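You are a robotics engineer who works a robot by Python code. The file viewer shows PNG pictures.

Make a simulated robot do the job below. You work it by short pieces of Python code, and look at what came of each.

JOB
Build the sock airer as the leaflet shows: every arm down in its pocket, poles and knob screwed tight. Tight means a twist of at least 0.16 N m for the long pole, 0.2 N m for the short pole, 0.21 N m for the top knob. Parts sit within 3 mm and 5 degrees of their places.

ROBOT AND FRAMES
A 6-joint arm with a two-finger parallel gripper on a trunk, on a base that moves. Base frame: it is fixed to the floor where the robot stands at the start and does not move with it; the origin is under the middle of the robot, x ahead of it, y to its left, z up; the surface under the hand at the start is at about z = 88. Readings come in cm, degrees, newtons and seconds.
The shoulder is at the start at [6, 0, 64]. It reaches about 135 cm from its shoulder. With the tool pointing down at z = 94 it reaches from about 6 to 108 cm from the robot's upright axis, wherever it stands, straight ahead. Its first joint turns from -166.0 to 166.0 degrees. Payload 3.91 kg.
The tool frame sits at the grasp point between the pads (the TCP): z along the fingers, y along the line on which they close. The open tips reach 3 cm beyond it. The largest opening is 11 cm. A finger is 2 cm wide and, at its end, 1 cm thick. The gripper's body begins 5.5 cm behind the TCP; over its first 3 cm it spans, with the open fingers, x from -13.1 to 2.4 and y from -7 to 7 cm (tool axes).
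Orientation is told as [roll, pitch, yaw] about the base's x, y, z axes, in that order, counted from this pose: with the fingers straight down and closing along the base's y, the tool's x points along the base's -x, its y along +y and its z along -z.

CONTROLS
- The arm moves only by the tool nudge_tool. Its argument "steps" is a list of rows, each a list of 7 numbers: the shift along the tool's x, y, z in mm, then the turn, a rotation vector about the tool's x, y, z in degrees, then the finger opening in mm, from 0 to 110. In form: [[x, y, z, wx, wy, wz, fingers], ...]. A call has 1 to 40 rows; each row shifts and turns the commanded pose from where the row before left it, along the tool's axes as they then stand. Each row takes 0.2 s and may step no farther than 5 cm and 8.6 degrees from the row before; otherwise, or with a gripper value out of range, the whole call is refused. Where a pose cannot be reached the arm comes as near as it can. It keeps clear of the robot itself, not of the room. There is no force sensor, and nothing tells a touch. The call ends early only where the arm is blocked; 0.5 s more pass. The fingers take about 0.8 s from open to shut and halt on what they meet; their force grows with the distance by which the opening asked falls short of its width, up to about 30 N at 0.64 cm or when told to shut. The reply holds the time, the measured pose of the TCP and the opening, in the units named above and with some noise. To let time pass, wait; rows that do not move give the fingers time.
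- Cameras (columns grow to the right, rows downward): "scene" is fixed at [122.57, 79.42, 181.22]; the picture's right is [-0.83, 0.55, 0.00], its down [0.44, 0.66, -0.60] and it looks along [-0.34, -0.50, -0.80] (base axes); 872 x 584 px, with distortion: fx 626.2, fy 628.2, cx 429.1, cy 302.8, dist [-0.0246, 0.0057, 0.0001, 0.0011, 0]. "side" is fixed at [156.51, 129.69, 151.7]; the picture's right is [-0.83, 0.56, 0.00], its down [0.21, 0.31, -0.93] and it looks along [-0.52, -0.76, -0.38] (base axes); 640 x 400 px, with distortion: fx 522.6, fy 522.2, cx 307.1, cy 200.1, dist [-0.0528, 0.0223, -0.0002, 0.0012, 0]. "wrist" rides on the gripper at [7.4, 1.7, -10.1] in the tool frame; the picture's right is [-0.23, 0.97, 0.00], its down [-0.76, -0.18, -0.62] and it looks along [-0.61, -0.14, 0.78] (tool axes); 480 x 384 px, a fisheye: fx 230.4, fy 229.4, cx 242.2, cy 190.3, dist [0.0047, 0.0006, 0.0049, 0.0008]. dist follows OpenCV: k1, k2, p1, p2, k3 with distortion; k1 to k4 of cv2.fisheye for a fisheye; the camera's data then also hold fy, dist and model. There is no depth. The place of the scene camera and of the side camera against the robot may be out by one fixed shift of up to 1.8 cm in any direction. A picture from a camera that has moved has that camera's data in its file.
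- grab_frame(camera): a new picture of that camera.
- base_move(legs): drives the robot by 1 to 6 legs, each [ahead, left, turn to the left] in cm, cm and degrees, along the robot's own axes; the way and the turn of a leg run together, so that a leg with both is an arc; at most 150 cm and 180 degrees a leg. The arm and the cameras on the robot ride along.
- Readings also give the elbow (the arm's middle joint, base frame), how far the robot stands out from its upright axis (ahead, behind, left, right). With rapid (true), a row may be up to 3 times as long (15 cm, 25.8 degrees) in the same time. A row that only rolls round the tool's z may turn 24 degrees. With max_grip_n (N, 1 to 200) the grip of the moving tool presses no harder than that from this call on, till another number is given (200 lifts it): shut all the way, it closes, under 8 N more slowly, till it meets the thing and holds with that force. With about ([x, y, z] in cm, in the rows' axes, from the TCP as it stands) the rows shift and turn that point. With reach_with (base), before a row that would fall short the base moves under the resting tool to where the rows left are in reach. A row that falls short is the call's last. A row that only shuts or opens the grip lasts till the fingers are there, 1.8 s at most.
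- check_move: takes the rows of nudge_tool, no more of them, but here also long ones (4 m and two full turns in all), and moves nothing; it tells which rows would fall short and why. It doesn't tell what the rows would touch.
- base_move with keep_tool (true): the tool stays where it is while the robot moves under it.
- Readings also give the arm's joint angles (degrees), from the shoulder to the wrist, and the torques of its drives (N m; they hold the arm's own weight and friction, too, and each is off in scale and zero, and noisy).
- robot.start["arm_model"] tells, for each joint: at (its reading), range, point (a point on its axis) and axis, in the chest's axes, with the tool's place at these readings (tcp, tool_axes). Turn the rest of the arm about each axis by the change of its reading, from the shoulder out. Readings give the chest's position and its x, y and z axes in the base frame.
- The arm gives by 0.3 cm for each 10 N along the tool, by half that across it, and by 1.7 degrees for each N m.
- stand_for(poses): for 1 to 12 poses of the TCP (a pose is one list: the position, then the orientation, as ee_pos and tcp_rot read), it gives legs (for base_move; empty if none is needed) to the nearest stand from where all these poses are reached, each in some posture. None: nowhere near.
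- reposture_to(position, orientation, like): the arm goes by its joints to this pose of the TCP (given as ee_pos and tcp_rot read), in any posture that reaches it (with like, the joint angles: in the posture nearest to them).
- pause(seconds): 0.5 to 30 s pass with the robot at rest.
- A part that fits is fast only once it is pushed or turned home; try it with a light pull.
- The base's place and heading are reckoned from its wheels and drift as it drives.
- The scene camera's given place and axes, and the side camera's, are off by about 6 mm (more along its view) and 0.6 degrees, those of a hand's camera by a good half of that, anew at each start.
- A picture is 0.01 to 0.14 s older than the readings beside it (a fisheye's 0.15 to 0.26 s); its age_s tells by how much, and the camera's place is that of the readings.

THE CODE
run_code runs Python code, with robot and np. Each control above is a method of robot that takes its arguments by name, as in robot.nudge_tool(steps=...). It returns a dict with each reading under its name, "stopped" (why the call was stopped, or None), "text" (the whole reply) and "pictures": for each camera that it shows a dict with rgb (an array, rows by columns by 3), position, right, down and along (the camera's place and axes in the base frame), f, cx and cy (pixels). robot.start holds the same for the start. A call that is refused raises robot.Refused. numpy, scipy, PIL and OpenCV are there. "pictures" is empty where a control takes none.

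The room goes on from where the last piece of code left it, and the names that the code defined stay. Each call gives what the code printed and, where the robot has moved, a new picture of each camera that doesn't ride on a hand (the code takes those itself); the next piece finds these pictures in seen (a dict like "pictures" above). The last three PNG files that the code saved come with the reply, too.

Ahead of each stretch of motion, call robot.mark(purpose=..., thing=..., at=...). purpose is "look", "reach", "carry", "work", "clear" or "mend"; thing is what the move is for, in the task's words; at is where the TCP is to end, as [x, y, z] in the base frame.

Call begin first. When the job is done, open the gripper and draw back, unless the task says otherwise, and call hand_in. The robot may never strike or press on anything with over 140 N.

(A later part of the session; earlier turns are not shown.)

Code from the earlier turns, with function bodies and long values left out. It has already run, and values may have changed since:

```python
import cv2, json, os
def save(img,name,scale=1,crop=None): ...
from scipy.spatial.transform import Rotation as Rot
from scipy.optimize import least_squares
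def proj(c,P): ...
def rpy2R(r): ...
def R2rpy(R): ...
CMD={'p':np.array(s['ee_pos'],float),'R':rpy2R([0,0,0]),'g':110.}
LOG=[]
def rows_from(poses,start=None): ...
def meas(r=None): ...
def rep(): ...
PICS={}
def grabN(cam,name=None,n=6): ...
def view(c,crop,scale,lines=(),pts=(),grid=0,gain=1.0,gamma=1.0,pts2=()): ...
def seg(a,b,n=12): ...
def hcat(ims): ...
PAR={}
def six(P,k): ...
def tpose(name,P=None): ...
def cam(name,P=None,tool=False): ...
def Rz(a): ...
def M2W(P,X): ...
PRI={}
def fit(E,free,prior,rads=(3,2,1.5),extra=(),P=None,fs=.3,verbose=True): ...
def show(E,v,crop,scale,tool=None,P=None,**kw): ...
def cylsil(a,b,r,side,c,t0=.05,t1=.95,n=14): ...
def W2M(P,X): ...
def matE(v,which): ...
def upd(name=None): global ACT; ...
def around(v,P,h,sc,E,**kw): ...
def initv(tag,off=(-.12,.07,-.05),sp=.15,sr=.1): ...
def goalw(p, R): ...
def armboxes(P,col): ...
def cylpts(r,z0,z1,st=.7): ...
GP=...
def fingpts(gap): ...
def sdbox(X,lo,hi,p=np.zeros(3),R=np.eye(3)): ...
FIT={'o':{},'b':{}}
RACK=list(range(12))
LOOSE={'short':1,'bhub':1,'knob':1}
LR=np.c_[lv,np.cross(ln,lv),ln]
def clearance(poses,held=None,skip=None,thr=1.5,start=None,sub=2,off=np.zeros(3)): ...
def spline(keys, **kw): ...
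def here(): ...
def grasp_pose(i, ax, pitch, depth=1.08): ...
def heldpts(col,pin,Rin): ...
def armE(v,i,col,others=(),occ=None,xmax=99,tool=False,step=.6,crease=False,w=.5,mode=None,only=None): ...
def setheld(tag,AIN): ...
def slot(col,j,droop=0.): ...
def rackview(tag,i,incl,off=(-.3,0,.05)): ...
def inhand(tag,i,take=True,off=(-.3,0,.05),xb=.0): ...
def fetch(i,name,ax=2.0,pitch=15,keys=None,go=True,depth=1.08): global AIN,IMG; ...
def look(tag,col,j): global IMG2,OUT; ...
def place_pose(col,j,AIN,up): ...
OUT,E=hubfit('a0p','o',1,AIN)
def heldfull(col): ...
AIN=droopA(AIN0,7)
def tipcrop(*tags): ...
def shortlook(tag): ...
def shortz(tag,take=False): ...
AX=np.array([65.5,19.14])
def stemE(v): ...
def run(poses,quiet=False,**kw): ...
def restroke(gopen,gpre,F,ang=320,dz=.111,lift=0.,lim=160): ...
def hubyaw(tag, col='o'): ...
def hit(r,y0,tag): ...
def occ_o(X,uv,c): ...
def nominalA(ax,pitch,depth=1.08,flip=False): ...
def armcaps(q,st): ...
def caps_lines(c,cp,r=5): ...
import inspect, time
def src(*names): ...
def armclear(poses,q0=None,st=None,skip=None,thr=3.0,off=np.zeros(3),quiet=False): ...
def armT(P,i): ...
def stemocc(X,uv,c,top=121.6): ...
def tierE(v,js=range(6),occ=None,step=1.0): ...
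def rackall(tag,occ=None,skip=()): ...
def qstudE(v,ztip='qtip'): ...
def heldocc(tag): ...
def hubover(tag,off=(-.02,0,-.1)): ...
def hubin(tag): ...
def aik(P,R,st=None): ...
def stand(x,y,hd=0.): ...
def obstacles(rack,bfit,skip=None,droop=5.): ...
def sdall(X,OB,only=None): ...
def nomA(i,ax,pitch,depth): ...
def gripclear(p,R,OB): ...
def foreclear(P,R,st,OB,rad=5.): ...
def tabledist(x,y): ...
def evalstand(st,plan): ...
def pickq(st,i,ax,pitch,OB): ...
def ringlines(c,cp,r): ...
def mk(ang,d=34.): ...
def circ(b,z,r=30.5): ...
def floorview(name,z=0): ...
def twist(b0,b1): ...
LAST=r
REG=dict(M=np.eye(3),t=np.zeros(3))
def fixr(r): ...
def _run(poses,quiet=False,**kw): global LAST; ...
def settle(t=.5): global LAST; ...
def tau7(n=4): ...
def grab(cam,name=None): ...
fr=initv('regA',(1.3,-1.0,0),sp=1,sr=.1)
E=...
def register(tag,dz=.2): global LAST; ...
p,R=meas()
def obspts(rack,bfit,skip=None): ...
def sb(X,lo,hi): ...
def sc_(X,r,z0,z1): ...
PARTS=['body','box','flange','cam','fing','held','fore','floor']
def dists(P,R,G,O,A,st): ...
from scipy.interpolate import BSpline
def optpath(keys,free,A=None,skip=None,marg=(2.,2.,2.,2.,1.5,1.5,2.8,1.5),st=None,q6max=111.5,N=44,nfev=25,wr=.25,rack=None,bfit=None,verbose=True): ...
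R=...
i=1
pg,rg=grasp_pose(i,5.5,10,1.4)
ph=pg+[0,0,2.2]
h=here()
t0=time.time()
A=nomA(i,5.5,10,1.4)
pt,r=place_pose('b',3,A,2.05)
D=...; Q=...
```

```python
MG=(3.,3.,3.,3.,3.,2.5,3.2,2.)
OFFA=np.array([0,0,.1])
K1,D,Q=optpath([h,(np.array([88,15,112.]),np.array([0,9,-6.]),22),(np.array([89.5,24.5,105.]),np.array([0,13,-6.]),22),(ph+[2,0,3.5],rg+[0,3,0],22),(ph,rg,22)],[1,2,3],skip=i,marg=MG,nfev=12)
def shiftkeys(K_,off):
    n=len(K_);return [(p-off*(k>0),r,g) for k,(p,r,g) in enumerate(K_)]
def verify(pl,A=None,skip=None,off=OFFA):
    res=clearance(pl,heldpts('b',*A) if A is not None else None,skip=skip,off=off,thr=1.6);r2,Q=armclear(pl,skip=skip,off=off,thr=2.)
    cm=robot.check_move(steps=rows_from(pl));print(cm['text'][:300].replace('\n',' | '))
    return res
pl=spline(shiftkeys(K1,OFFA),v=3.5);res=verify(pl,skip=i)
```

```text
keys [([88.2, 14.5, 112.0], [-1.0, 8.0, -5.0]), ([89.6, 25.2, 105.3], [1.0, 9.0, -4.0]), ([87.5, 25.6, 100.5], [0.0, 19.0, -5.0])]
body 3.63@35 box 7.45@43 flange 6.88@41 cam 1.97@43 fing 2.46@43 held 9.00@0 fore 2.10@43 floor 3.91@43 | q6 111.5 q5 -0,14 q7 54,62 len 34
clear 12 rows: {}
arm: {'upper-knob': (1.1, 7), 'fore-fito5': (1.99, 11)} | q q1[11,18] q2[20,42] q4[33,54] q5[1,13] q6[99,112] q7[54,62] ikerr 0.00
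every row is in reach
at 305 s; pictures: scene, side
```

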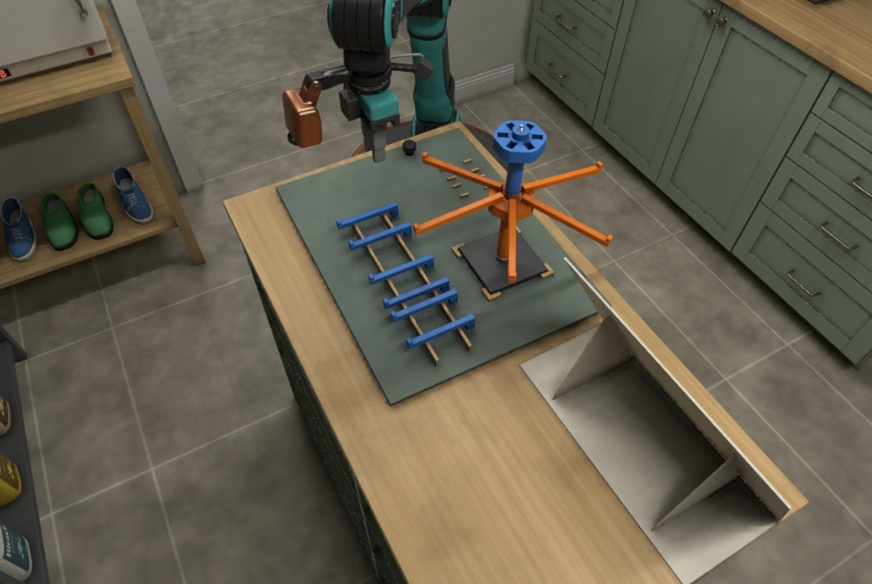

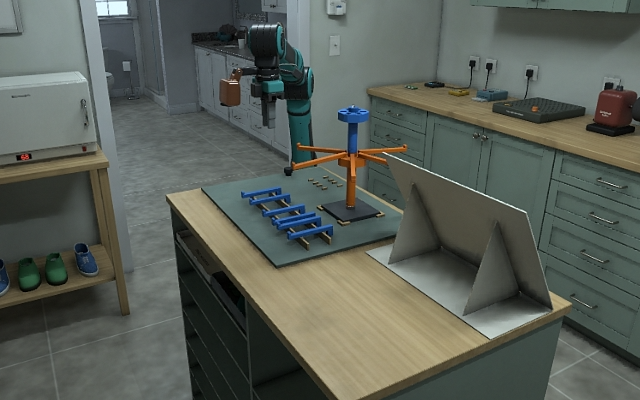

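```python
print(W2M(PAR,(45.368,-23.835,88.2)),W2M(PAR,(104.592,-29.138,88.2)))
m0=M2W(PAR,(0,0,0))[0];Rm=Rz(PAR['th'])
def tabled(X):
    return np.minimum(sdbox(X,(-15.2,-44.8,85),(44.5,63,88.5),m0,Rm),sdbox(X,(-13,-41.6,85),(32.6,18.5,89.3),m0,Rm))
def upperd(P,R,st):
    Q,w,u,el=aik(P,R,st);sh=np.array(st['chest position']);X=sh+(el-sh)[:,None]*np.linspace(0,1,60)[None,:,None]
    d=tabled(X.reshape(-1,3)).reshape(len(el),-1);return d.min(1),d.argmin(1),Q
for i,ax,pitch in((1,5.5,10),(3,5.5,25),(3,6.5,15),(4,5.5,25),(4,6.5,15),(6,5.5,25),(6,6.5,15)):
    pg_,rg_=grasp_pose(i,ax,pitch,1.5);d,k,Q=upperd(pg_+np.array([[0,0,0],[2,0,3],[4,0,8]]),np.tile(rpy2R(rg_),(3,1,1)),LAST);print(i,ax,pitch,d.round(1),k,Q[:,1].round())
d,k,Q=upperd(np.array([x[0] for x in pl]),np.array([x[1] for x in pl]),LAST);print(d.round(1))
def uplines(c,q,st,r):
    cp=armcaps(q,st);L=[cylsil(cp['sh'],cp['elbow'],r,sd,c,0,1,20) for sd in(1,-1)];u=cp['elbow']-cp['sh'];u/=np.linalg.norm(u)
    for t in range(10,60,10):
        a=cp['sh']+u*t;n=np.cross(u,a-c['position']);n/=np.linalg.norm(n);L.append((seg(a-n*r,a+n*r),(255,255,0)))
    return L
old=[l[1] for l in LOG if abs(l[1]['t']-295.1)<.1][0]
c=cam('S_bh6');a=view(c,(560,0,720,260),4,uplines(c,np.array(old['joint angles']),old,5),gamma=.7)
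grabN('scene','S_A',5);grabN('side','D_A',6)
c=cam('S_A');b=view(c,(380,0,490,150),7,uplines(c,np.array(LAST['joint angles']),LAST,5),gamma=.7)
save(hcat([a,b]),'a.png')
```

```text
[[-15.197 -44.978  88.2  ]] [[ 44.247 -43.58   88.2  ]]
1 5.5 10 [6.2 4.9 1.8] [37 38 39] [37. 39. 44.]
3 5.5 25 [9.1 8.1 6.2] [37 38 39] [34. 36. 39.]
3 6.5 15 [9.9 9.  7.3] [36 37 38] [32. 34. 37.]
4 5.5 25 [11.  10.2  8.9] [36 37 38] [30. 32. 35.]
4 6.5 15 [11.8 11.1  9.8] [36 36 37] [28. 30. 33.]
6 5.5 25 [14.5 14.  13.1] [34 35 36] [25. 26. 28.]
6 6.5 15 [15.2 14.7 13.8] [34 34 35] [23. 24. 26.]
[16.5 14.8 12.9 10.9  8.8  6.7  4.7  3.9  4.9  5.6  5.9  6. ]
at 305 s; pictures: a.png
```

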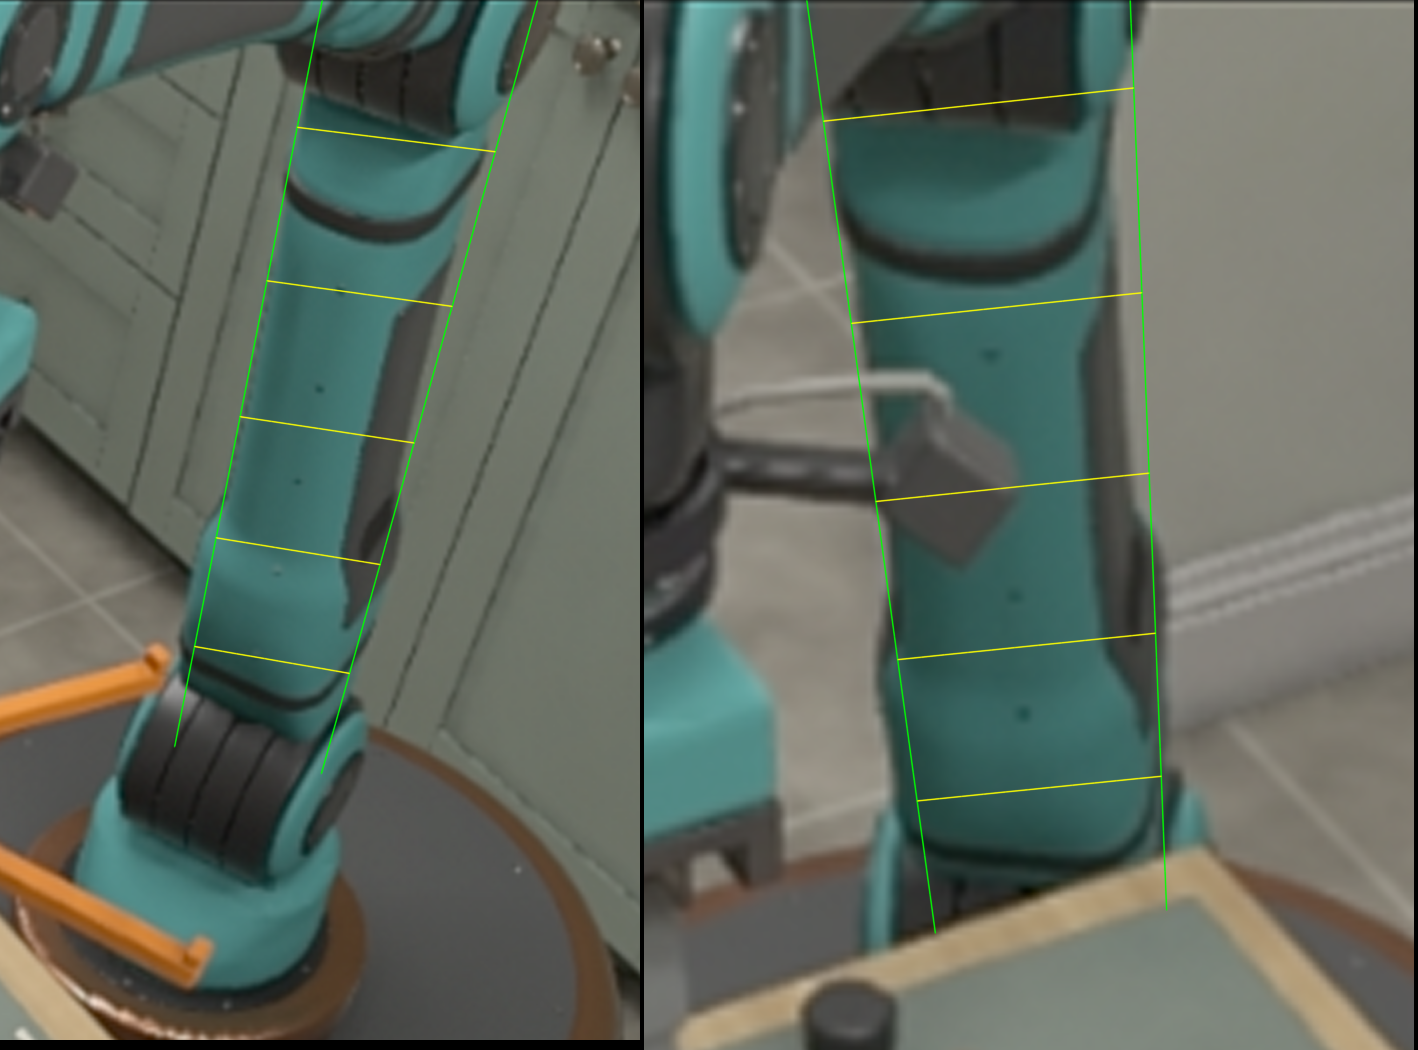

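```python
_dists=dists
def dists(P,R,G,O,A,st):
    D,Q=_dists(P,R,G,O,A,st);_,w,u,el=aik(P,R,st);sh=np.array(st['chest position']);X=(sh+(el-sh)[:,None]*np.linspace(.35,1,40)[None,:,None]).reshape(-1,3)
    d=tabled(X)
    if LOOSE['knob']:d=np.minimum(d,np.linalg.norm(X-[63.1,-18.5,90.8],axis=1)-2)
    return np.c_[D,d.reshape(len(P),-1).min(1)-4.8],Q
PARTS=['body','box','flange','cam','fing','held','fore','floor','upper'];MG=(3.,3.,3.,3.,3.,2.5,3.2,2.,3.5)
i=1
for ax,pitch in((5.5,10),(6,8),(6.5,5),(6.8,5),(7,3),(7.5,0)):
    pg,rg=grasp_pose(1,ax,pitch,1.3);R=rpy2R(rg);D,Q=dists(pg+np.array([[0,0,0],[0,0,1.5],[0,0,2.2]]),np.tile(R,(3,1,1)),np.full(3,22.),obspts(RACK,[],1),None,LAST);print(ax,pitch,'cam',D[:,3].round(1),'fore',D[:,6].round(1),'upper',D[:,8].round(1),'fing',D[:,4].round(1))
ax,pitch,dep=6.6,5,1.3
pg,rg=grasp_pose(i,ax,pitch,dep);ph=pg+[0,0,1.9]
K1,D,Q=optpath([h,(np.array([88,12,110.]),np.array([0,3,-6.]),22),(np.array([88.5,22,102.]),np.array([0,3,-6.]),22),(ph+[.5,-1,2.5],rg,22),(ph,rg,22)],[1,2,3],skip=i,marg=MG,nfev=15,wr=.4)
print(D[::4].round(1))
```

```text
5.5 10 cam [1.6 1.8 2. ] fore [1.3 1.9 2.1] upper [1.4 1.2 1.1] fing [0.8 1.9 2.5]
6 8 cam [1.6 1.8 1.9] fore [1.5 2.  2.3] upper [1.5 1.3 1.2] fing [1.3 2.1 2.7]
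6.5 5 cam [1.4 1.4 1.6] fore [1.8 2.4 2.6] upper [1.7 1.6 1.5] fing [1.7 2.3 2.8]
6.8 5 cam [1.6 1.7 1.8] fore [1.7 2.2 2.5] upper [1.6 1.4 1.4] fing [1.5 2.1 2.6]
7 3 cam [1.4 1.4 1.5] fore [1.9 2.5 2.7] upper [1.8 1.7 1.6] fing [1.3 2.  2.5]
7.5 0 cam [1.4 1.1 1.2] fore [2.2 2.8 3. ] upper [2.  1.9 1.8] fing [0.8 1.6 2.3]
keys [([88.1, 12.8, 109.6], [-0.0, 5.0, -5.0]), ([89.7, 20.7, 102.9], [-1.0, 8.0, -4.0]), ([88.5, 25.0, 98.4], [-0.0, 8.0, -5.0])]
body 3.09@32 box 8.17@43 flange 6.10@34 cam 1.61@43 fing 2.53@43 held 9.00@0 fore 2.46@43 floor 3.71@43 upper 1.47@43 | q6 106.1 q5 -0,6 q7 54,62 len 32
[[15.1 20.1 17.6 12.8 11.3  9.  20.3 25.7 12.6]
 [12.  16.7 16.  10.3  5.9  9.  17.3 21.4 10.6]
 [ 8.8 15.1 13.1  9.6  3.   9.  14.8 17.9  8.7]
 [ 6.6 14.7 10.6 10.1  3.4  9.  11.9 15.1  6.9]
 [ 5.3 13.7  8.9  8.7  3.9  9.   9.7 13.1  5.4]
 [ 4.3 12.8  7.7  8.   4.2  9.   7.8 11.4  4.1]
 [ 3.6 12.2  6.9  7.8  4.8  9.   6.2  9.8  3.1]
 [ 3.2 11.8  6.4  7.9  4.9  9.   5.   8.4  2.5]
 [ 3.1 11.4  6.1  7.5  4.   9.   4.1  7.2  2. ]
 [ 3.2 10.6  6.1  5.6  3.3  9.   3.3  5.9  1.7]
 [ 3.7  9.1  6.5  3.4  2.8  9.   2.7  4.7  1.6]]
at 305 s; pictures: none, as the robot has not moved
```

```python
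corner=np.array([45.4,-23.8])
def tabledist(x,y):
    m=W2M(PAR,(x,y,0))[0];return np.hypot(max(-15.2-m[0],0),max(-44.9-m[1],0))
print('now',tabledist(31.66,-54.59))
from scipy.optimize import brentq
for x in(31.66,36,38,40,42,44):
    y=brentq(lambda y:tabledist(x,y)-33.7,-70,-40);st=stand(x,y,65.5);s=f'{x} {y:.1f}:'
    for i,ax,pitch in((1,5.5,10),(1,6.5,5),(3,5.5,25)):
        pg,rg=grasp_pose(i,ax,pitch,1.4);D,Q=dists(pg+np.array([[0,0,0],[2,-2,5]]),np.tile(rpy2R(rg),(2,1,1)),np.full(2,22.),obspts(RACK,[],i),None,st);s+=f' a{i} fore {D[:,6].round(1)} up {D[:,8].round(1)};'
    for j,ax,pitch in((3,5.5,10),(4,5.5,25),(5,5.5,25)):
        pt,r=place_pose('b',j,nomA(4,ax,pitch,1.4),2.1);Q2=aik(pt,rpy2R(r),st)[0][0];s+=f' {22+60*j}:{Q2[5]:.0f}/{Q2[6]:.0f}'
    print(s)
```

```text
now 33.7451001409525
31.66 -54.5: a1 fore [1.5 3.5] up [1.4 1.5]; a1 fore [2.  3.9] up [1.7 1.8]; a3 fore [2.8 6.1] up [4.2 4.4]; 202:104/-132 262:83/160 322:109/100
36 -56.1: a1 fore [2.  4.5] up [2.8 3. ]; a1 fore [2.3 4.7] up [3.1 3.3]; a3 fore [3.3 7.4] up [5.7 6.1]; 202:105/-128 262:82/164 322:107/102
38 -56.6: a1 fore [2.2 5. ] up [3.4 3.7]; a1 fore [2.5 5.1] up [3.6 3.9]; a3 fore [3.4 8. ] up [6.3 6.7]; 202:105/-127 262:82/166 322:106/104
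40 -57.0: a1 fore [2.3 5.5] up [3.9 4.3]; a1 fore [2.6 5.6] up [4.1 4.5]; a3 fore [3.6 8.5] up [6.8 7.3]; 202:105/-125 262:82/168 322:105/105
42 -57.3: a1 fore [2.4 6. ] up [4.3 4.8]; a1 fore [2.7 6.1] up [4.6 5. ]; a3 fore [3.8 8.7] up [7.3 7.8]; 202:106/-123 262:82/170 322:104/106
44 -57.5: a1 fore [2.5 6.6] up [4.8 5.3]; a1 fore [2.7 6.6] up [5.  5.5]; a3 fore [4.  8.8] up [7.8 8.3]; 202:106/-122 262:81/172 322:103/107
at 305 s; pictures: none, as the robot has not moved
```

```python
def drive(b1,thing,purpose='reach',legs=None,**kw):
    global LAST
    b0=np.array(LAST['robot x, y, heading']);p,R=meas()
    if legs is None:
        if abs(b1[2]-b0[2])<1:d=Rz(-b0[2])[:2,:2]@(np.array(b1[:2])-b0[:2]);legs=[[float(d[0]),float(d[1]),0.]]
        else:legs=[twist(b0,np.array(b1))[0]]
    pe=p if kw.get('keep_tool') else np.r_[b1[:2],0]+Rz(b1[2]-b0[2])@(p-np.r_[b0[:2],0])
    robot.mark(purpose=purpose,thing=thing,at=pe.round(1).tolist())
    r=robot.base_move(legs=legs,**kw);LAST=fixr(r);print(legs,r['stopped'],r.get('cut short'),LAST['robot x, y, heading'].round(2));settle();return b0
b0=drive([38.5,-56.7,65.55],'blue arms (stand at the table corner)')
grabN('wrist','regA2',8);fr=initv('regA2',(0,0,-.1),sp=.6,sr=.1);PRI['v_regA2_5']=(0,.5);PRI['v_regA2_2']=(-.1,.15)
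for rads in((6,4),(3,2,1.5)):
    E=rackall('regA2')+tierE('regA2',js=(0,))+matE('regA2',['x1','y0']);fit(E,fr,PRI,rads=rads)
print(six(PAR,'v_regA2_'));save(show(E,'regA2',(0,0,480,200),3),'a.png');rep()
```

```text
[[0.9095465469589026, -7.095883363970833, 0.0]] None None [ 38.48 -56.93  65.95]

n 266 mad 0.21 rms 0.44

n 264 mad 0.2 rms 0.36
[-0.047 -0.059 -0.271 -0.038  0.005  0.046]
t 306.8 pos [ 91.147   3.538 118.35 ] rot [-0.    0.3  -6.15] gap 2.23 | err [ 6.748 -2.027  0.37 ] [0.03 0.3  0.2 ]
   q [18.1, 18.2, 0.0, 54.9, 0.2, 106.7, 53.9] tau [0.26, -56.99, 0.88, -23.84, -0.13, -0.21, -0.18]
at 307 s; pictures: scene, side, a.png
```

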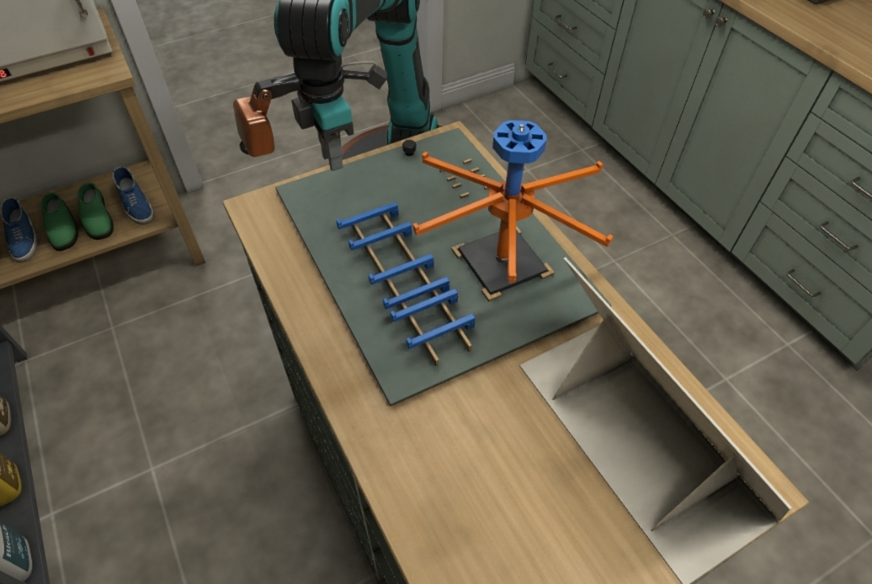

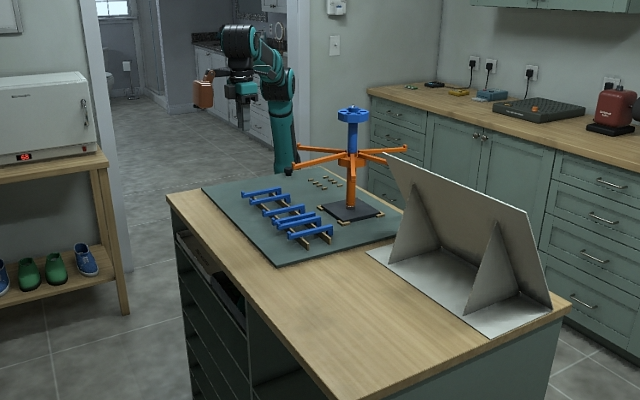

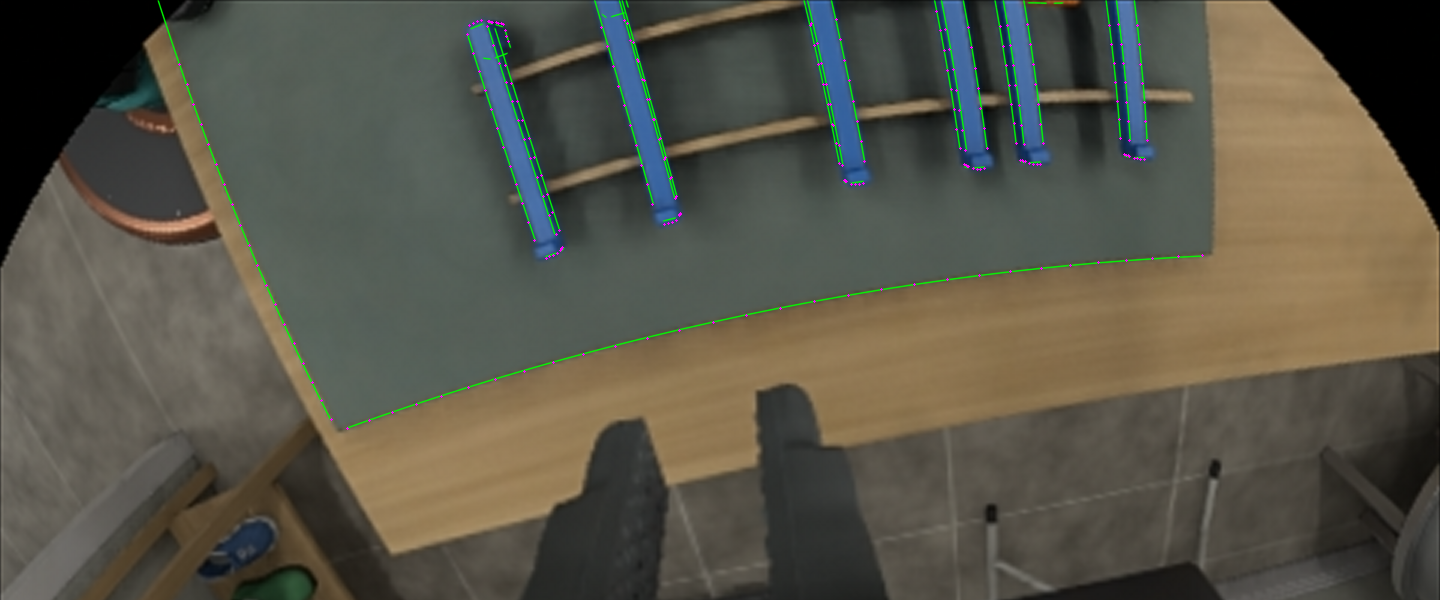

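```python
register('regA2');p,R=meas();CMD['p']=p-[0,0,.3];CMD['R']=rpy2R([0,0,-6.1])
def verify(pl,A=None,skip=None,off=OFFA):
    res=clearance(pl,heldpts('b',*A) if A is not None else None,skip=skip,off=off,thr=1.6)
    P=np.array([x[0] for x in pl])+off;R=np.array([x[1] for x in pl]);D,Q=dists(P,R,np.array([x[2] for x in pl]),obspts(RACK,FIT['b'],skip),A,LAST)
    print(' '.join(f'{n} {D[:,k].min():.2f}@{D[:,k].argmin()}' for k,n in enumerate(PARTS)),f'| q6 {Q[:,5].max():.1f} q7 {Q[:,6].min():.0f},{Q[:,6].max():.0f}')
    cm=robot.check_move(steps=rows_from(pl));ok='every row is in reach' in cm['text']
    if not ok:print(cm['text'])
    return ok and D[:,6].min()>1.6 and D[:,8].min()>2.5 and all(v[0]>.55 or (k[0] in('fing','held') and (v[1]<=1 or v[1]>=len(pl)-2) and v[0]>.25) for k,v in res.items())
i=1;ax,pitch,dep=5.5,10,1.4
pg,rg=grasp_pose(i,ax,pitch,dep);ph=pg+[0,0,2.0];h=here()
K1,D,Q=optpath([h,(np.array([91,12,110.]),np.array([0,6,-6.]),22),(np.array([89.7,22,102.9]),np.array([0,10,-6.]),22),(ph+[2.5,-1,2.5],rg+[0,2,0],22),(ph,rg,22)],[1,2,3],skip=i,marg=MG,nfev=15,wr=.4)
pl=spline(shiftkeys(K1,OFFA),v=3.5,eout=(.7,.5,.3,.12));ok=verify(pl,skip=i);print(ok)
if ok:
    robot.mark(purpose='reach',thing='blue arm 1',at=pg.round(1).tolist())
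    run(pl);settle();tag='a1h';grabN('wrist',tag,6);E=rackview(tag,i,True,off=(0,0,-.1));print('| hover err',ACT[0]-ph,R2rpy(ACT[1]))
    save(show(E,tag,(0,0,480,260),3),'a.png')
```

```text
keys [([91.0, 12.4, 111.7], [-0.0, 3.0, -6.0]), ([90.4, 20.2, 105.7], [-0.0, 6.0, -5.0]), ([88.5, 25.4, 100.4], [-0.0, 8.0, -6.0])]
body 3.00@33 box 7.28@43 flange 6.64@39 cam 1.91@43 fing 2.27@43 held 9.00@0 fore 2.99@43 floor 3.71@43 upper 3.32@43 | q6 106.3 q5 -0,9 q7 54,66 len 34
clear 13 rows: {}
body 3.11@8 box 7.28@12 flange 6.64@9 cam 1.91@12 fing 2.27@12 held 9.00@0 fore 2.99@12 floor 3.71@12 upper 3.32@12 | q6 106.0 q7 55,66
True
t 310.4 pos [85.333 27.561 96.13 ] rot [ 0.2 10.2 -6.4] gap 2.23 | err [ 0.094 -0.019  0.09 ] [ 0.22  0.18 -0.03]
   q [7.1, 34.0, 0.0, 54.2, 9.4, 95.5, 65.7] tau [-0.68, -79.6, 1.11, -25.77, 0.19, -0.19, -0.16]
a1h: n 239 rms 0.34 view [ 0.134 -0.281  0.085] | hover err [ 0.217 -0.29   0.075] [ 0.256 10.231 -6.468]
at 311 s; pictures: scene, side, a.png
```

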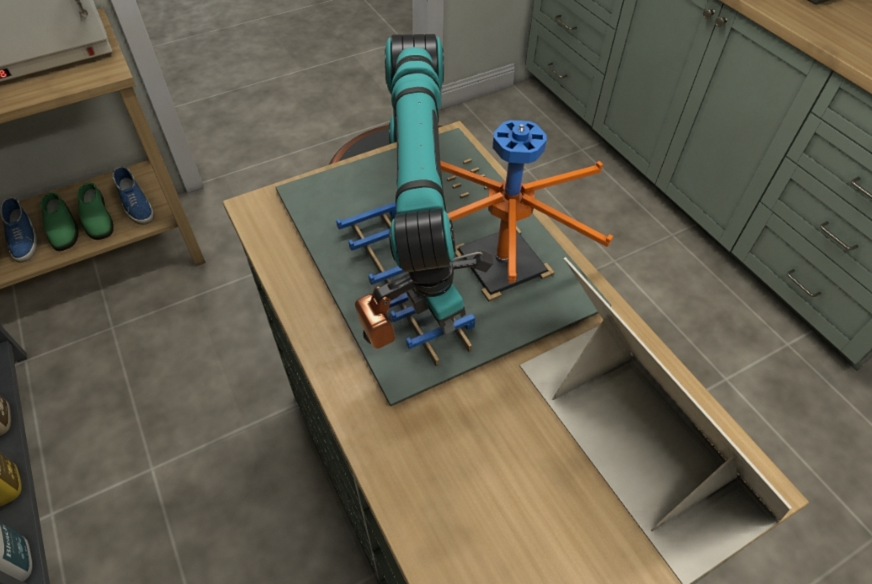

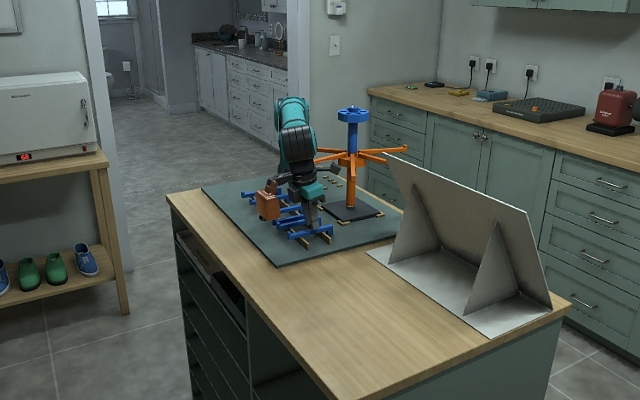

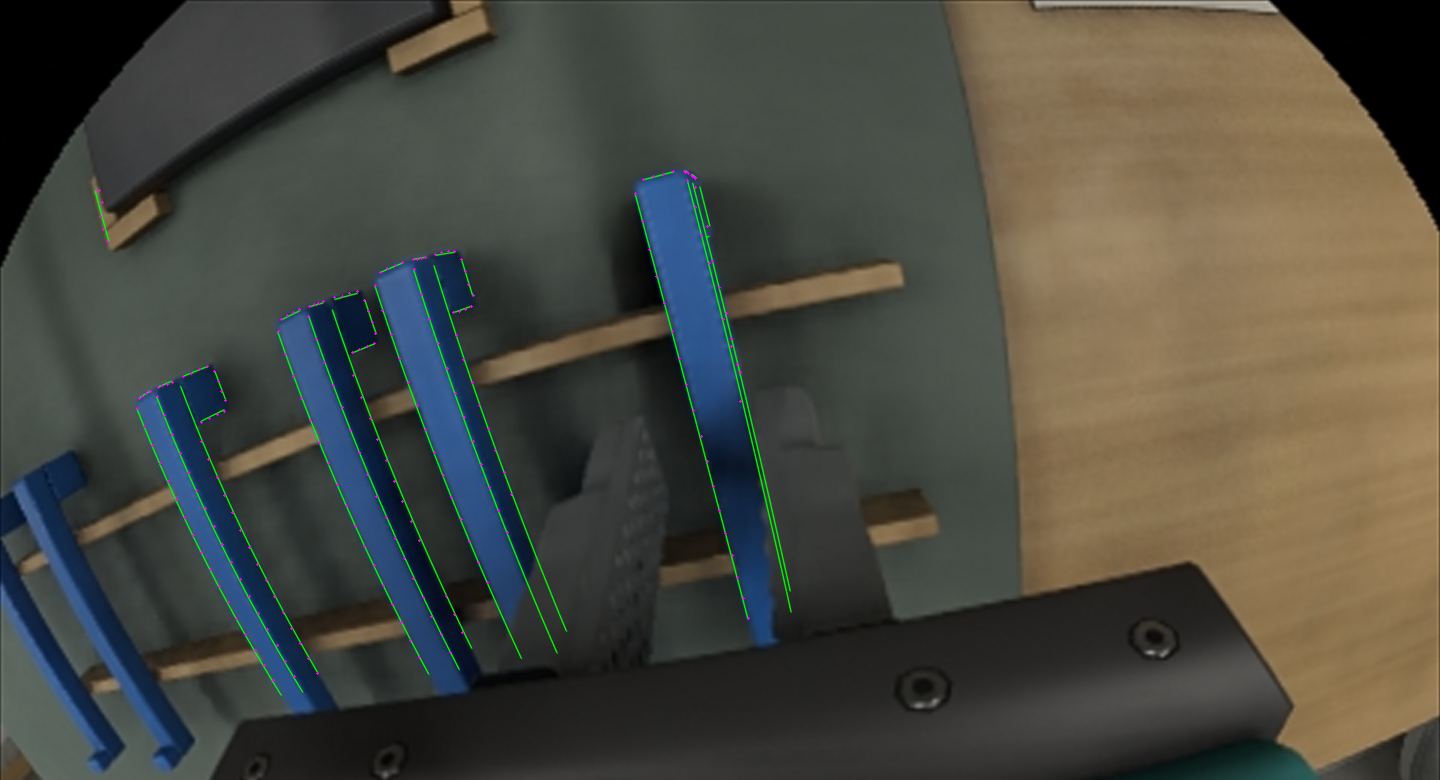

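```python
def gripB(i,pg,rg):
    global AIN,IMG
    p,R=goalw(pg,rpy2R(rg));v=six(PAR,f'v_a{i}h_')[:3]
    pl=spline([here(),(p+[0,0,1.2],rg,22),(p,rg,22)],v=1.2,ein=(),eout=(.5,))
    if run(pl+[(p,rpy2R(rg),0)],quiet=True)['stopped']:return False
    settle();rep()
    AIN,E=inhand(f'a{i}g',i,off=v,xb=.03)
    IMG=around(f'a{i}g',armT(PAR,'H')[0]+[2,0,0],50,6,E,gamma=.7)
    return .95<LAST['finger_gap']<1.25
print(gripB(1,pg,rg),nomA(1,ax,pitch,dep)[0]);save(IMG,'a.png')
def placeB(j,A,up):
    pt,r=place_pose('b',j,A,up);az=np.degrees(np.arctan2(*(AX-LAST['chest position'][:2])[::-1]));r[2]+=360*round((az-r[2])/360);return pt,r
j=3;pt,r=placeB(j,AIN,2.1);print(pt,r);h=here();pa=ACT[0].copy()
K2,D,Q=optpath([(pa,h[1],0),(pa+[0,0,2.6],h[1],0),(np.array([90,24,103.]),np.array([0,5,-3.]),0),(np.array([87,13,115.]),np.array([0,-5,30.]),0),(np.array([72,8,125.]),np.array([5,0,120.]),0),(pt+[0,-1,2],r-[0,0,10],0),(pt,r,0)],[2,3,4,5],A=AIN,skip=i,marg=MG,nfev=15,wr=.2)
print(np.c_[D,Q[:,4:]][::3].round(1))
```

```text
t 312.9 pos [85.157 27.903 94.17 ] rot [ 0.2 10.2 -6.4] gap 1.09 | err [0.135 0.033 0.205] [ 0.22  0.18 -0.03]
   q [6.9, 34.0, 0.0, 56.3, 9.4, 93.5, 65.6] tau [-0.36, -79.44, 0.97, -25.92, 0.2, -0.16, -0.08]
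a1g: n 180 rms 0.30 view [ 0.118 -0.339  0.075] | in hand [ 5.611 -0.031  2.872] from rack [ 5.638 -0.004  2.877] [ 179.8   10.2 -180. ]
True [ 5.629 -0.     2.747]
[ 58.058  16.184 124.513] [  0.2    10.198 201.835]
keys [([89.0, 24.6, 100.5], [2.0, -8.0, 16.0]), ([89.4, 16.2, 112.0], [-1.0, -5.0, 62.0]), ([81.3, 10.8, 121.6], [-3.0, 5.0, 113.0]), ([69.0, 11.0, 127.7], [-3.0, 5.0, 160.0])]
body 3.00@10 box 5.28@33 flange 5.42@12 cam 1.63@0 fing 0.86@0 held -0.03@0 fore 2.17@0 floor 0.26@0 upper 3.33@2 | q6 111.5 q5 -9,9 q7 -126,65 len 60
[[   4.7    5.8    6.4    1.6    0.9   -0.     2.2    0.3    3.4    9.1   93.8   65.4]
 [   4.2    7.4    7.     2.1    2.2    1.3    3.     1.9    3.3    8.1   95.3   64.3]
 [   3.7    9.5    6.5    3.     3.5    1.3    3.9    3.1    3.6    5.1   95.4   60.3]
 [   3.1   10.8    6.     4.2    4.4    1.9    5.2    3.9    4.5    0.8   93.    53.3]
 [   3.4   11.1    5.4    5.3    5.4    2.5    6.7    5.4    5.9   -2.2   90.1   43.2]
 [   4.4   12.2    6.3    4.9    5.4    4.8    8.4    8.     7.4   -2.4   89.5   29.6]
 [   6.    14.4    9.5    8.5    4.4    2.1   11.1   11.8    8.6   -1.1   92.4   13. ]
 [   9.    14.4   13.5   13.     3.     3.    13.7   15.8    9.4   -0.2   97.4   -4.3]
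 [  11.4   14.3   14.6   16.1    4.8    5.3   15.4   19.6   10.1   -0.6  103.   -21.4]
 [   9.6   11.    14.2   17.2    8.1    8.1   16.6   23.3   10.7   -2.8  107.9  -38.4]
 [   9.8    6.4   14.1   18.1   10.6    8.1   17.7   26.5   11.6   -5.2  110.4  -54.7]
 [  10.5    5.3   14.7   19.     8.9    3.6   18.8   29.1   12.5   -6.2  111.2  -69.6]
 [  10.8    7.7   14.9   19.2    6.3    3.6   19.4   31.1   13.3   -5.9  111.5  -83.6]
 [   9.9   10.8   14.6   17.6    3.7    4.1   19.2   31.7   13.7   -6.5  110.9 -100. ]
 [  10.3   14.3   14.5   14.5    2.9    0.9   19.    31.1   14.1   -8.3  107.7 -119.2]]
at 313 s; pictures: scene, side, a.png
```

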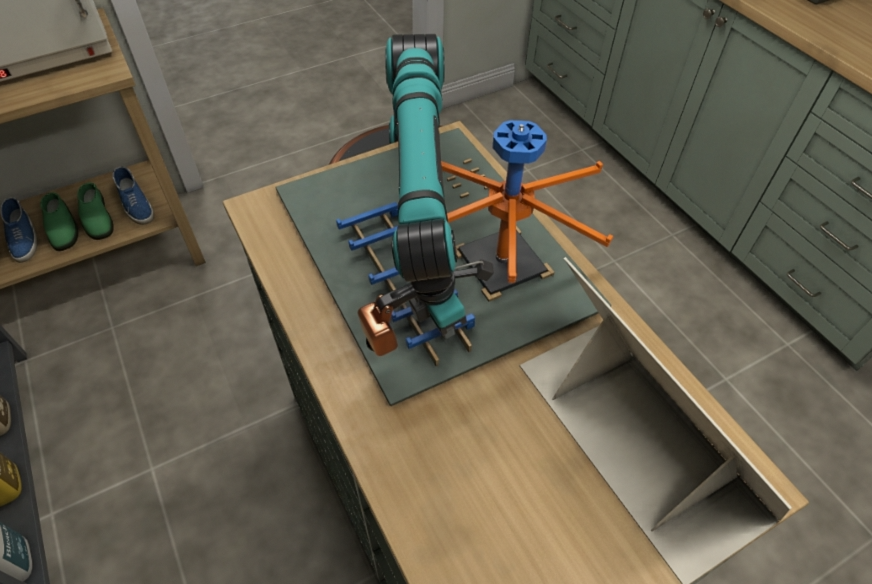

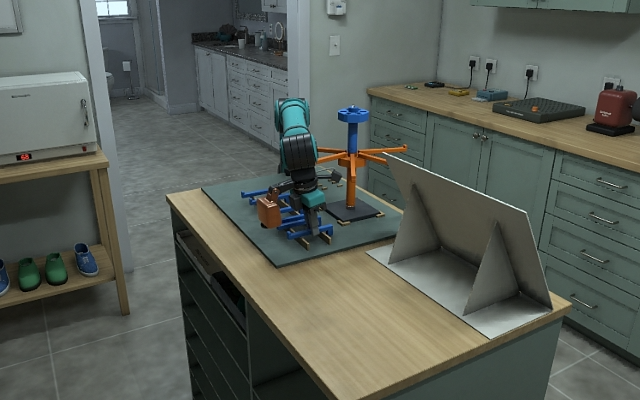

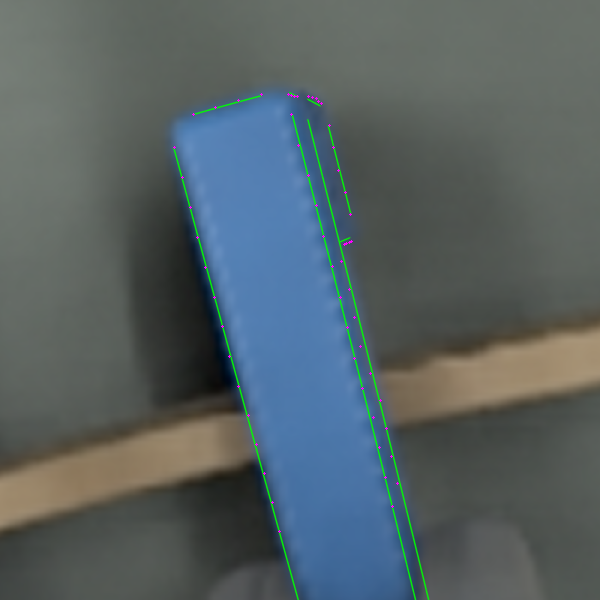

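```python
s=inspect.getsource(optpath).replace("d0+.12*np.maximum(s0-1.5,0),d1+.12*np.maximum(s1-1.5,0)","d0+SL*np.maximum(s0-1.,0),d1+SL*np.maximum(s1-1.,0)").replace(".3*C[free,3]]",".3*C[free,3],wp*np.diff(C[:,4])]").replace("verbose=True):","verbose=True,wp=.1):")
exec(s,globals());OPTSRC=s
SL=np.array([.12,.2,.15,.12,.45,.5,.15,.5,.1]);MG=(3.,3.,3.,3.,3.,2.8,3.2,2.5,3.0)
def blendkeys(K_,o0,o1):
    n=len(K_);w=np.clip((np.arange(n)-1)/(n-3),0,1);return [(p-(o0*(1-a)+o1*a),r,g) for a,(p,r,g) in zip(w,K_)]
pt,r=placeB(j,AIN,2.25);pt=pt+slot('b',j)[1][:,0]*.15
K2,D,Q=optpath([(pa,h[1],0),(pa+[0,0,3],h[1],0),(np.array([89,24.6,102.]),np.array([0,5,5.]),0),(np.array([89,16,113.]),np.array([0,0,55.]),0),(np.array([81,11,122.]),np.array([0,3,110.]),0),(np.array([66,11,127.5]),np.array([0,7,170.]),0),(pt+[0,0,1.5],r,0),(pt,r,0)],[2,3,4,5],A=AIN,skip=i,marg=MG,nfev=15,wr=.2,N=50)
print(np.c_[D,Q[:,4:]][::3].round(1))
OFFP=np.array([0.05,-.05,.1])
pl=spline(blendkeys(K2,pa-CMD['p'],OFFP),v=3.8,w=8.3,ein=(.3,.6),eout=(.7,.4,.15));ok=verify(pl,AIN,skip=i,off=(pa-CMD['p']+OFFP)/2);print(ok)
```

```text
keys [([89.9, 23.5, 102.7], [1.0, 4.0, 44.0]), ([88.9, 19.8, 112.5], [0.0, 4.0, 92.0]), ([79.0, 14.4, 123.2], [-4.0, 1.0, 125.0]), ([64.9, 11.1, 128.3], [-4.0, 6.0, 162.0])]
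body 3.92@6 box 5.81@0 flange 6.36@0 cam 1.63@0 fing 0.86@0 held -0.03@0 fore 2.17@0 floor 0.26@0 upper 2.98@7 | q6 111.5 q5 -9,9 q7 -126,65 len 60
[[   4.7    5.8    6.4    1.6    0.9   -0.     2.2    0.3    3.4    9.1   93.8   65.4]
 [   4.2    7.9    7.     2.6    2.7    1.4    3.1    2.4    3.2    8.5   96.5   62.3]
 [   3.9   10.7    6.9    4.8    4.3    2.4    4.     4.4    3.     6.9   99.6   52. ]
 [   5.3   13.1    7.2    6.6    5.6    3.1    5.     6.2    3.1    4.4  101.9   34.6]
 [   6.7   14.5    8.3    6.2    7.2    5.4    6.4    8.5    3.4    2.4  104.    15.6]
 [   7.1   14.5   10.2    8.4    6.1    3.1    8.1   11.5    3.7    0.8  106.6   -3. ]
 [   8.5   12.6   12.9   12.2    4.4    3.3    9.9   15.     4.    -0.9  109.7  -20.7]
 [  11.5   11.5   14.5   16.2    3.9    3.4   11.3   18.7    5.2   -2.4  111.3  -36.2]
 [   8.8   10.5   13.2   16.1    6.8    5.5   13.1   22.5    7.    -3.3  111.5  -49.1]
 [   8.5    6.8   13.3   16.8    9.     7.3   15.6   26.1    9.1   -3.7  111.3  -60.1]
 [  10.     6.2   14.1   17.9    6.7    2.8   18.    29.1   11.    -4.1  111.4  -70.8]
 [  10.6    8.5   14.8   18.9    5.1    2.8   19.4   31.4   12.7   -5.   111.5  -81.2]
 [  11.3   11.5   15.9   18.9    5.     5.2   20.5   32.8   13.8   -6.1  111.5  -91.8]
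 [  11.9   13.9   16.5   18.6    5.2    3.9   21.    33.3   14.2   -7.   111.  -102.9]
 [  11.9   15.5   16.3   16.6    4.7    2.6   20.8   32.8   14.    -8.1  109.9 -114.5]
 [  11.9   16.2   15.8   15.1    4.2    0.8   20.4   32.    13.9   -8.8  108.2 -122.5]
 [  11.4   16.1   15.1   14.     3.7    0.7   19.7   31.1   14.1   -9.1  106.5 -126. ]]
clear 29 rows: {'held-hubb': (0.55, 27), 'held-mat': (0.71, 0), 'held-stem': (1.32, 26), 'cam-fito1': (1.55, 0)}
body 3.97@2 box 6.21@17 flange 6.90@2 cam 1.71@0 fing 1.49@0 held 0.64@28 fore 2.58@0 floor 1.26@0 upper 2.95@3 | q6 111.6 q7 -126,65
True
at 313 s; pictures: scene, side
```

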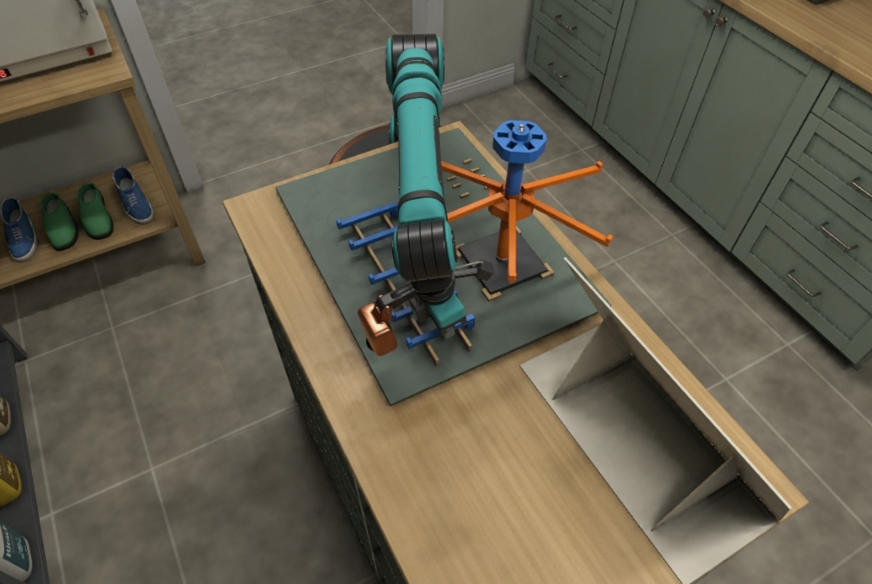

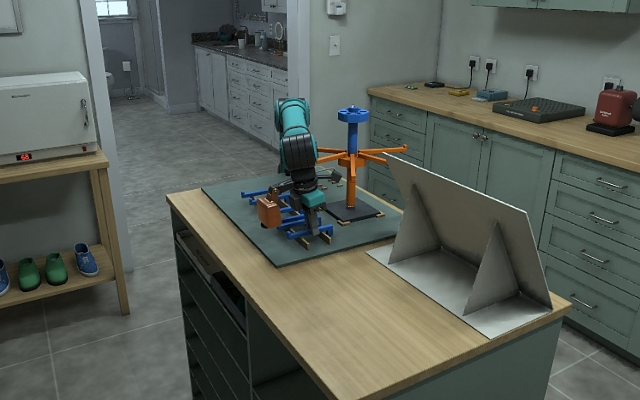

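```python
robot.mark(purpose='carry',thing='blue arm 1',at=placeB(j,AIN,0)[0].round(1).tolist())
if not run(pl)['stopped']:
    RACK.remove(i);print(look('a1p','b',j));save(IMG2,'a.png');save(hcat([view(cam('a1p'),(0,0,480,384),1.6),tipcrop('a1g','a1p')]),'b.png')
```

```text
t 320.0 pos [ 58.173  16.267 124.76 ] rot [   0.2    9.8 -158.4] gap 1.08 | err [0.305 0.089 0.197] [-0.15  0.37 -0.24]
   q [-12.5, 13.8, 0.0, 54.1, -8.7, 106.4, -126.1] tau [-0.92, -50.36, 2.29, -22.97, 0.05, -0.19, -0.15]
a1p: n 142 rms 0.17 yaw 22.11 tilt [ 0.1 -0.2] view [ 0.27 -0.19 -0.06] | off (rad,tan,up) [-0.296  0.257  2.258] ang [ 0.2 -0.3 -0.6]
True
at 321 s; pictures: scene, side, a.png, b.png
```

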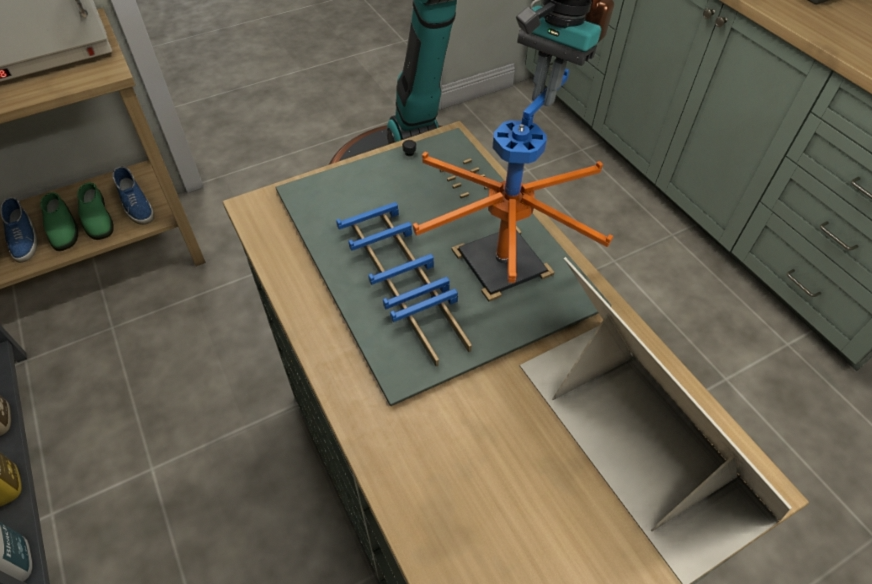

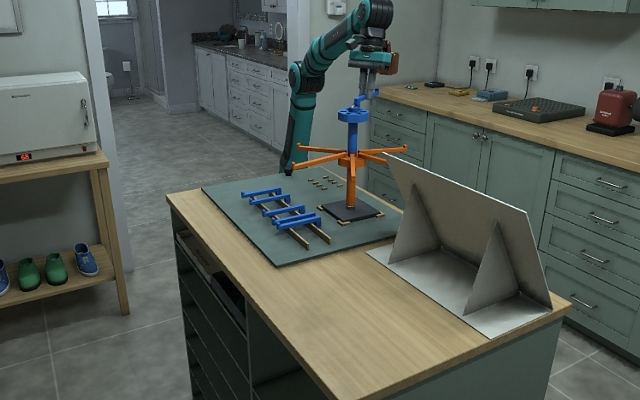

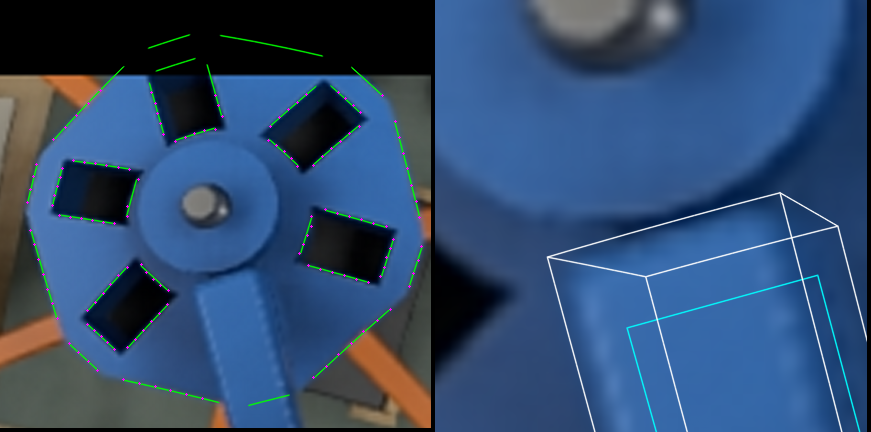

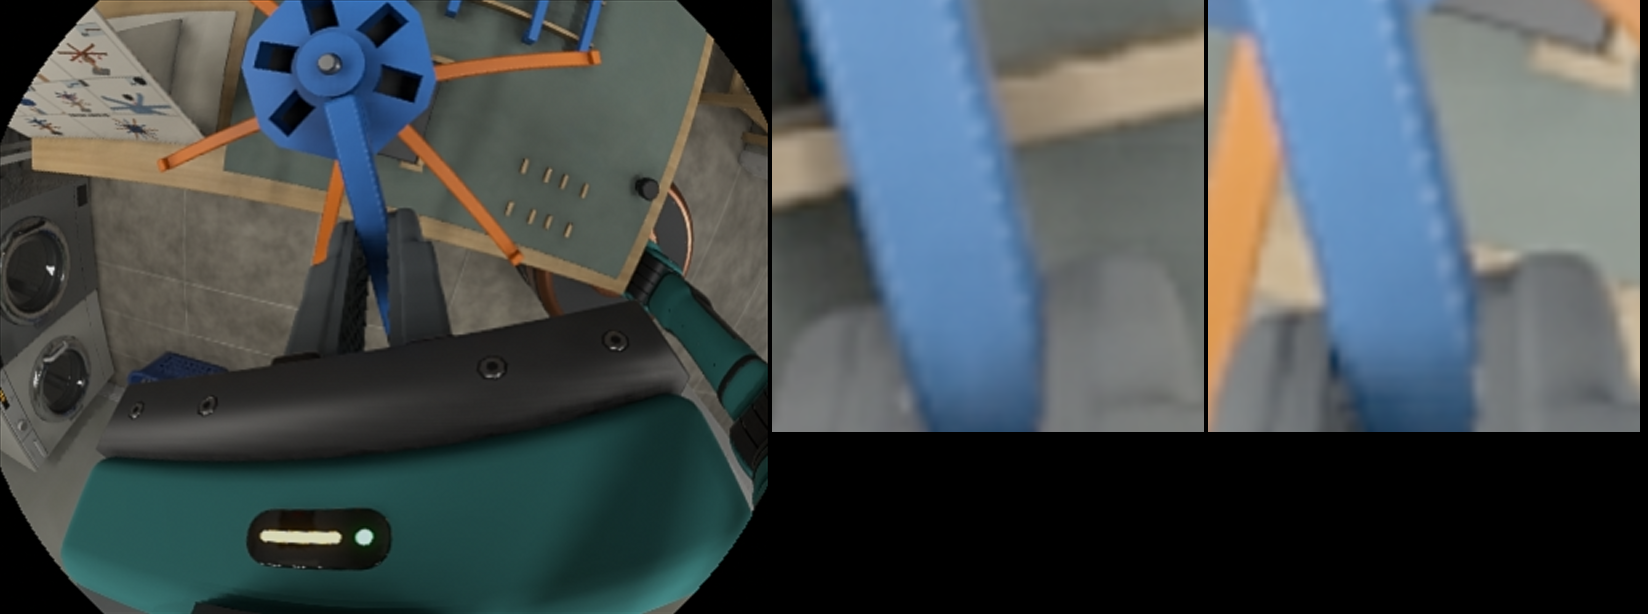

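```python
def tipscene(tag,show_=True):
    # height and pitch of the held arm from the scene camera, against the rigid-grip model
    v='S_'+tag;grabN('scene',v,8);setheld(tag,AIN);z0,p0=PAR['Hz'],PAR['Hp'];pt_,Rt_=tpose(tag)
    def oc_(X,uv,c):
        m=np.zeros(c['rgb'].shape[:2],np.uint8)
        for Y in list(GP.values())+[fingpts(12)]:cv2.fillConvexPoly(m,cv2.convexHull(np.round(proj(c,Y@Rt_.T+pt_)).astype(np.int32)),1)
        cv2.fillConvexPoly(m,cv2.convexHull(np.round(proj(c,cylpts(4.3,117.4,119.5)+np.r_[AX,0])).astype(np.int32)),1)
        m=cv2.dilate(m,np.ones((3,3),np.uint8));return m[uv[:,1].round().astype(int).clip(0,583),uv[:,0].round().astype(int).clip(0,871)]>0
    E=armE(v,'H','b',occ=oc_,step=.25,only=lambda n:n[2]=='b');L=heldfull('b')
    return around(v,armT(PAR,'H')[0]+armT(PAR,'H')[1]@[3,0,-1],36,6,[],lines=L,gamma=.7)
def lineup(i,j,tag,to=1.87,gain=.85,turn=True):
    o=OUT;lat=-o['lat']*gain;g=max(o['e'][2]-to,-.1);p0=CMD['p'].copy();R0_=CMD['R']
    da=-o['ang'][2]*(turn and abs(o['ang'][2])>.4);piv=o['tb']-(ACT[0]-p0)
    run([(piv+Rz(da*f)@(p0-piv)+lat*f-[0,0,g*z],Rz(da*f)@R0_,0) for f,z in zip((.35,.8,1,1),(.15,.45,.8,1))],quiet=True)
    look(f'a{i}{tag}','b',j);print('tau',LAST['joint torques'][:4])
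im0=tipscene('a1p')
lineup(1,3,'q');save(hcat([IMG2,im0,tipscene('a1q')]),'a.png')
```

```text
a1q: n 123 rms 0.16 yaw 22.10 tilt [ 0.2 -0.3] view [ 0.2  -0.21 -0.21] | off (rad,tan,up) [0.14  0.021 1.847] ang [ 0.1  0.1 -0.1]
tau [-0.22, -50.04, 1.19, -23.78]
at 322 s; pictures: scene, side, a.png
```

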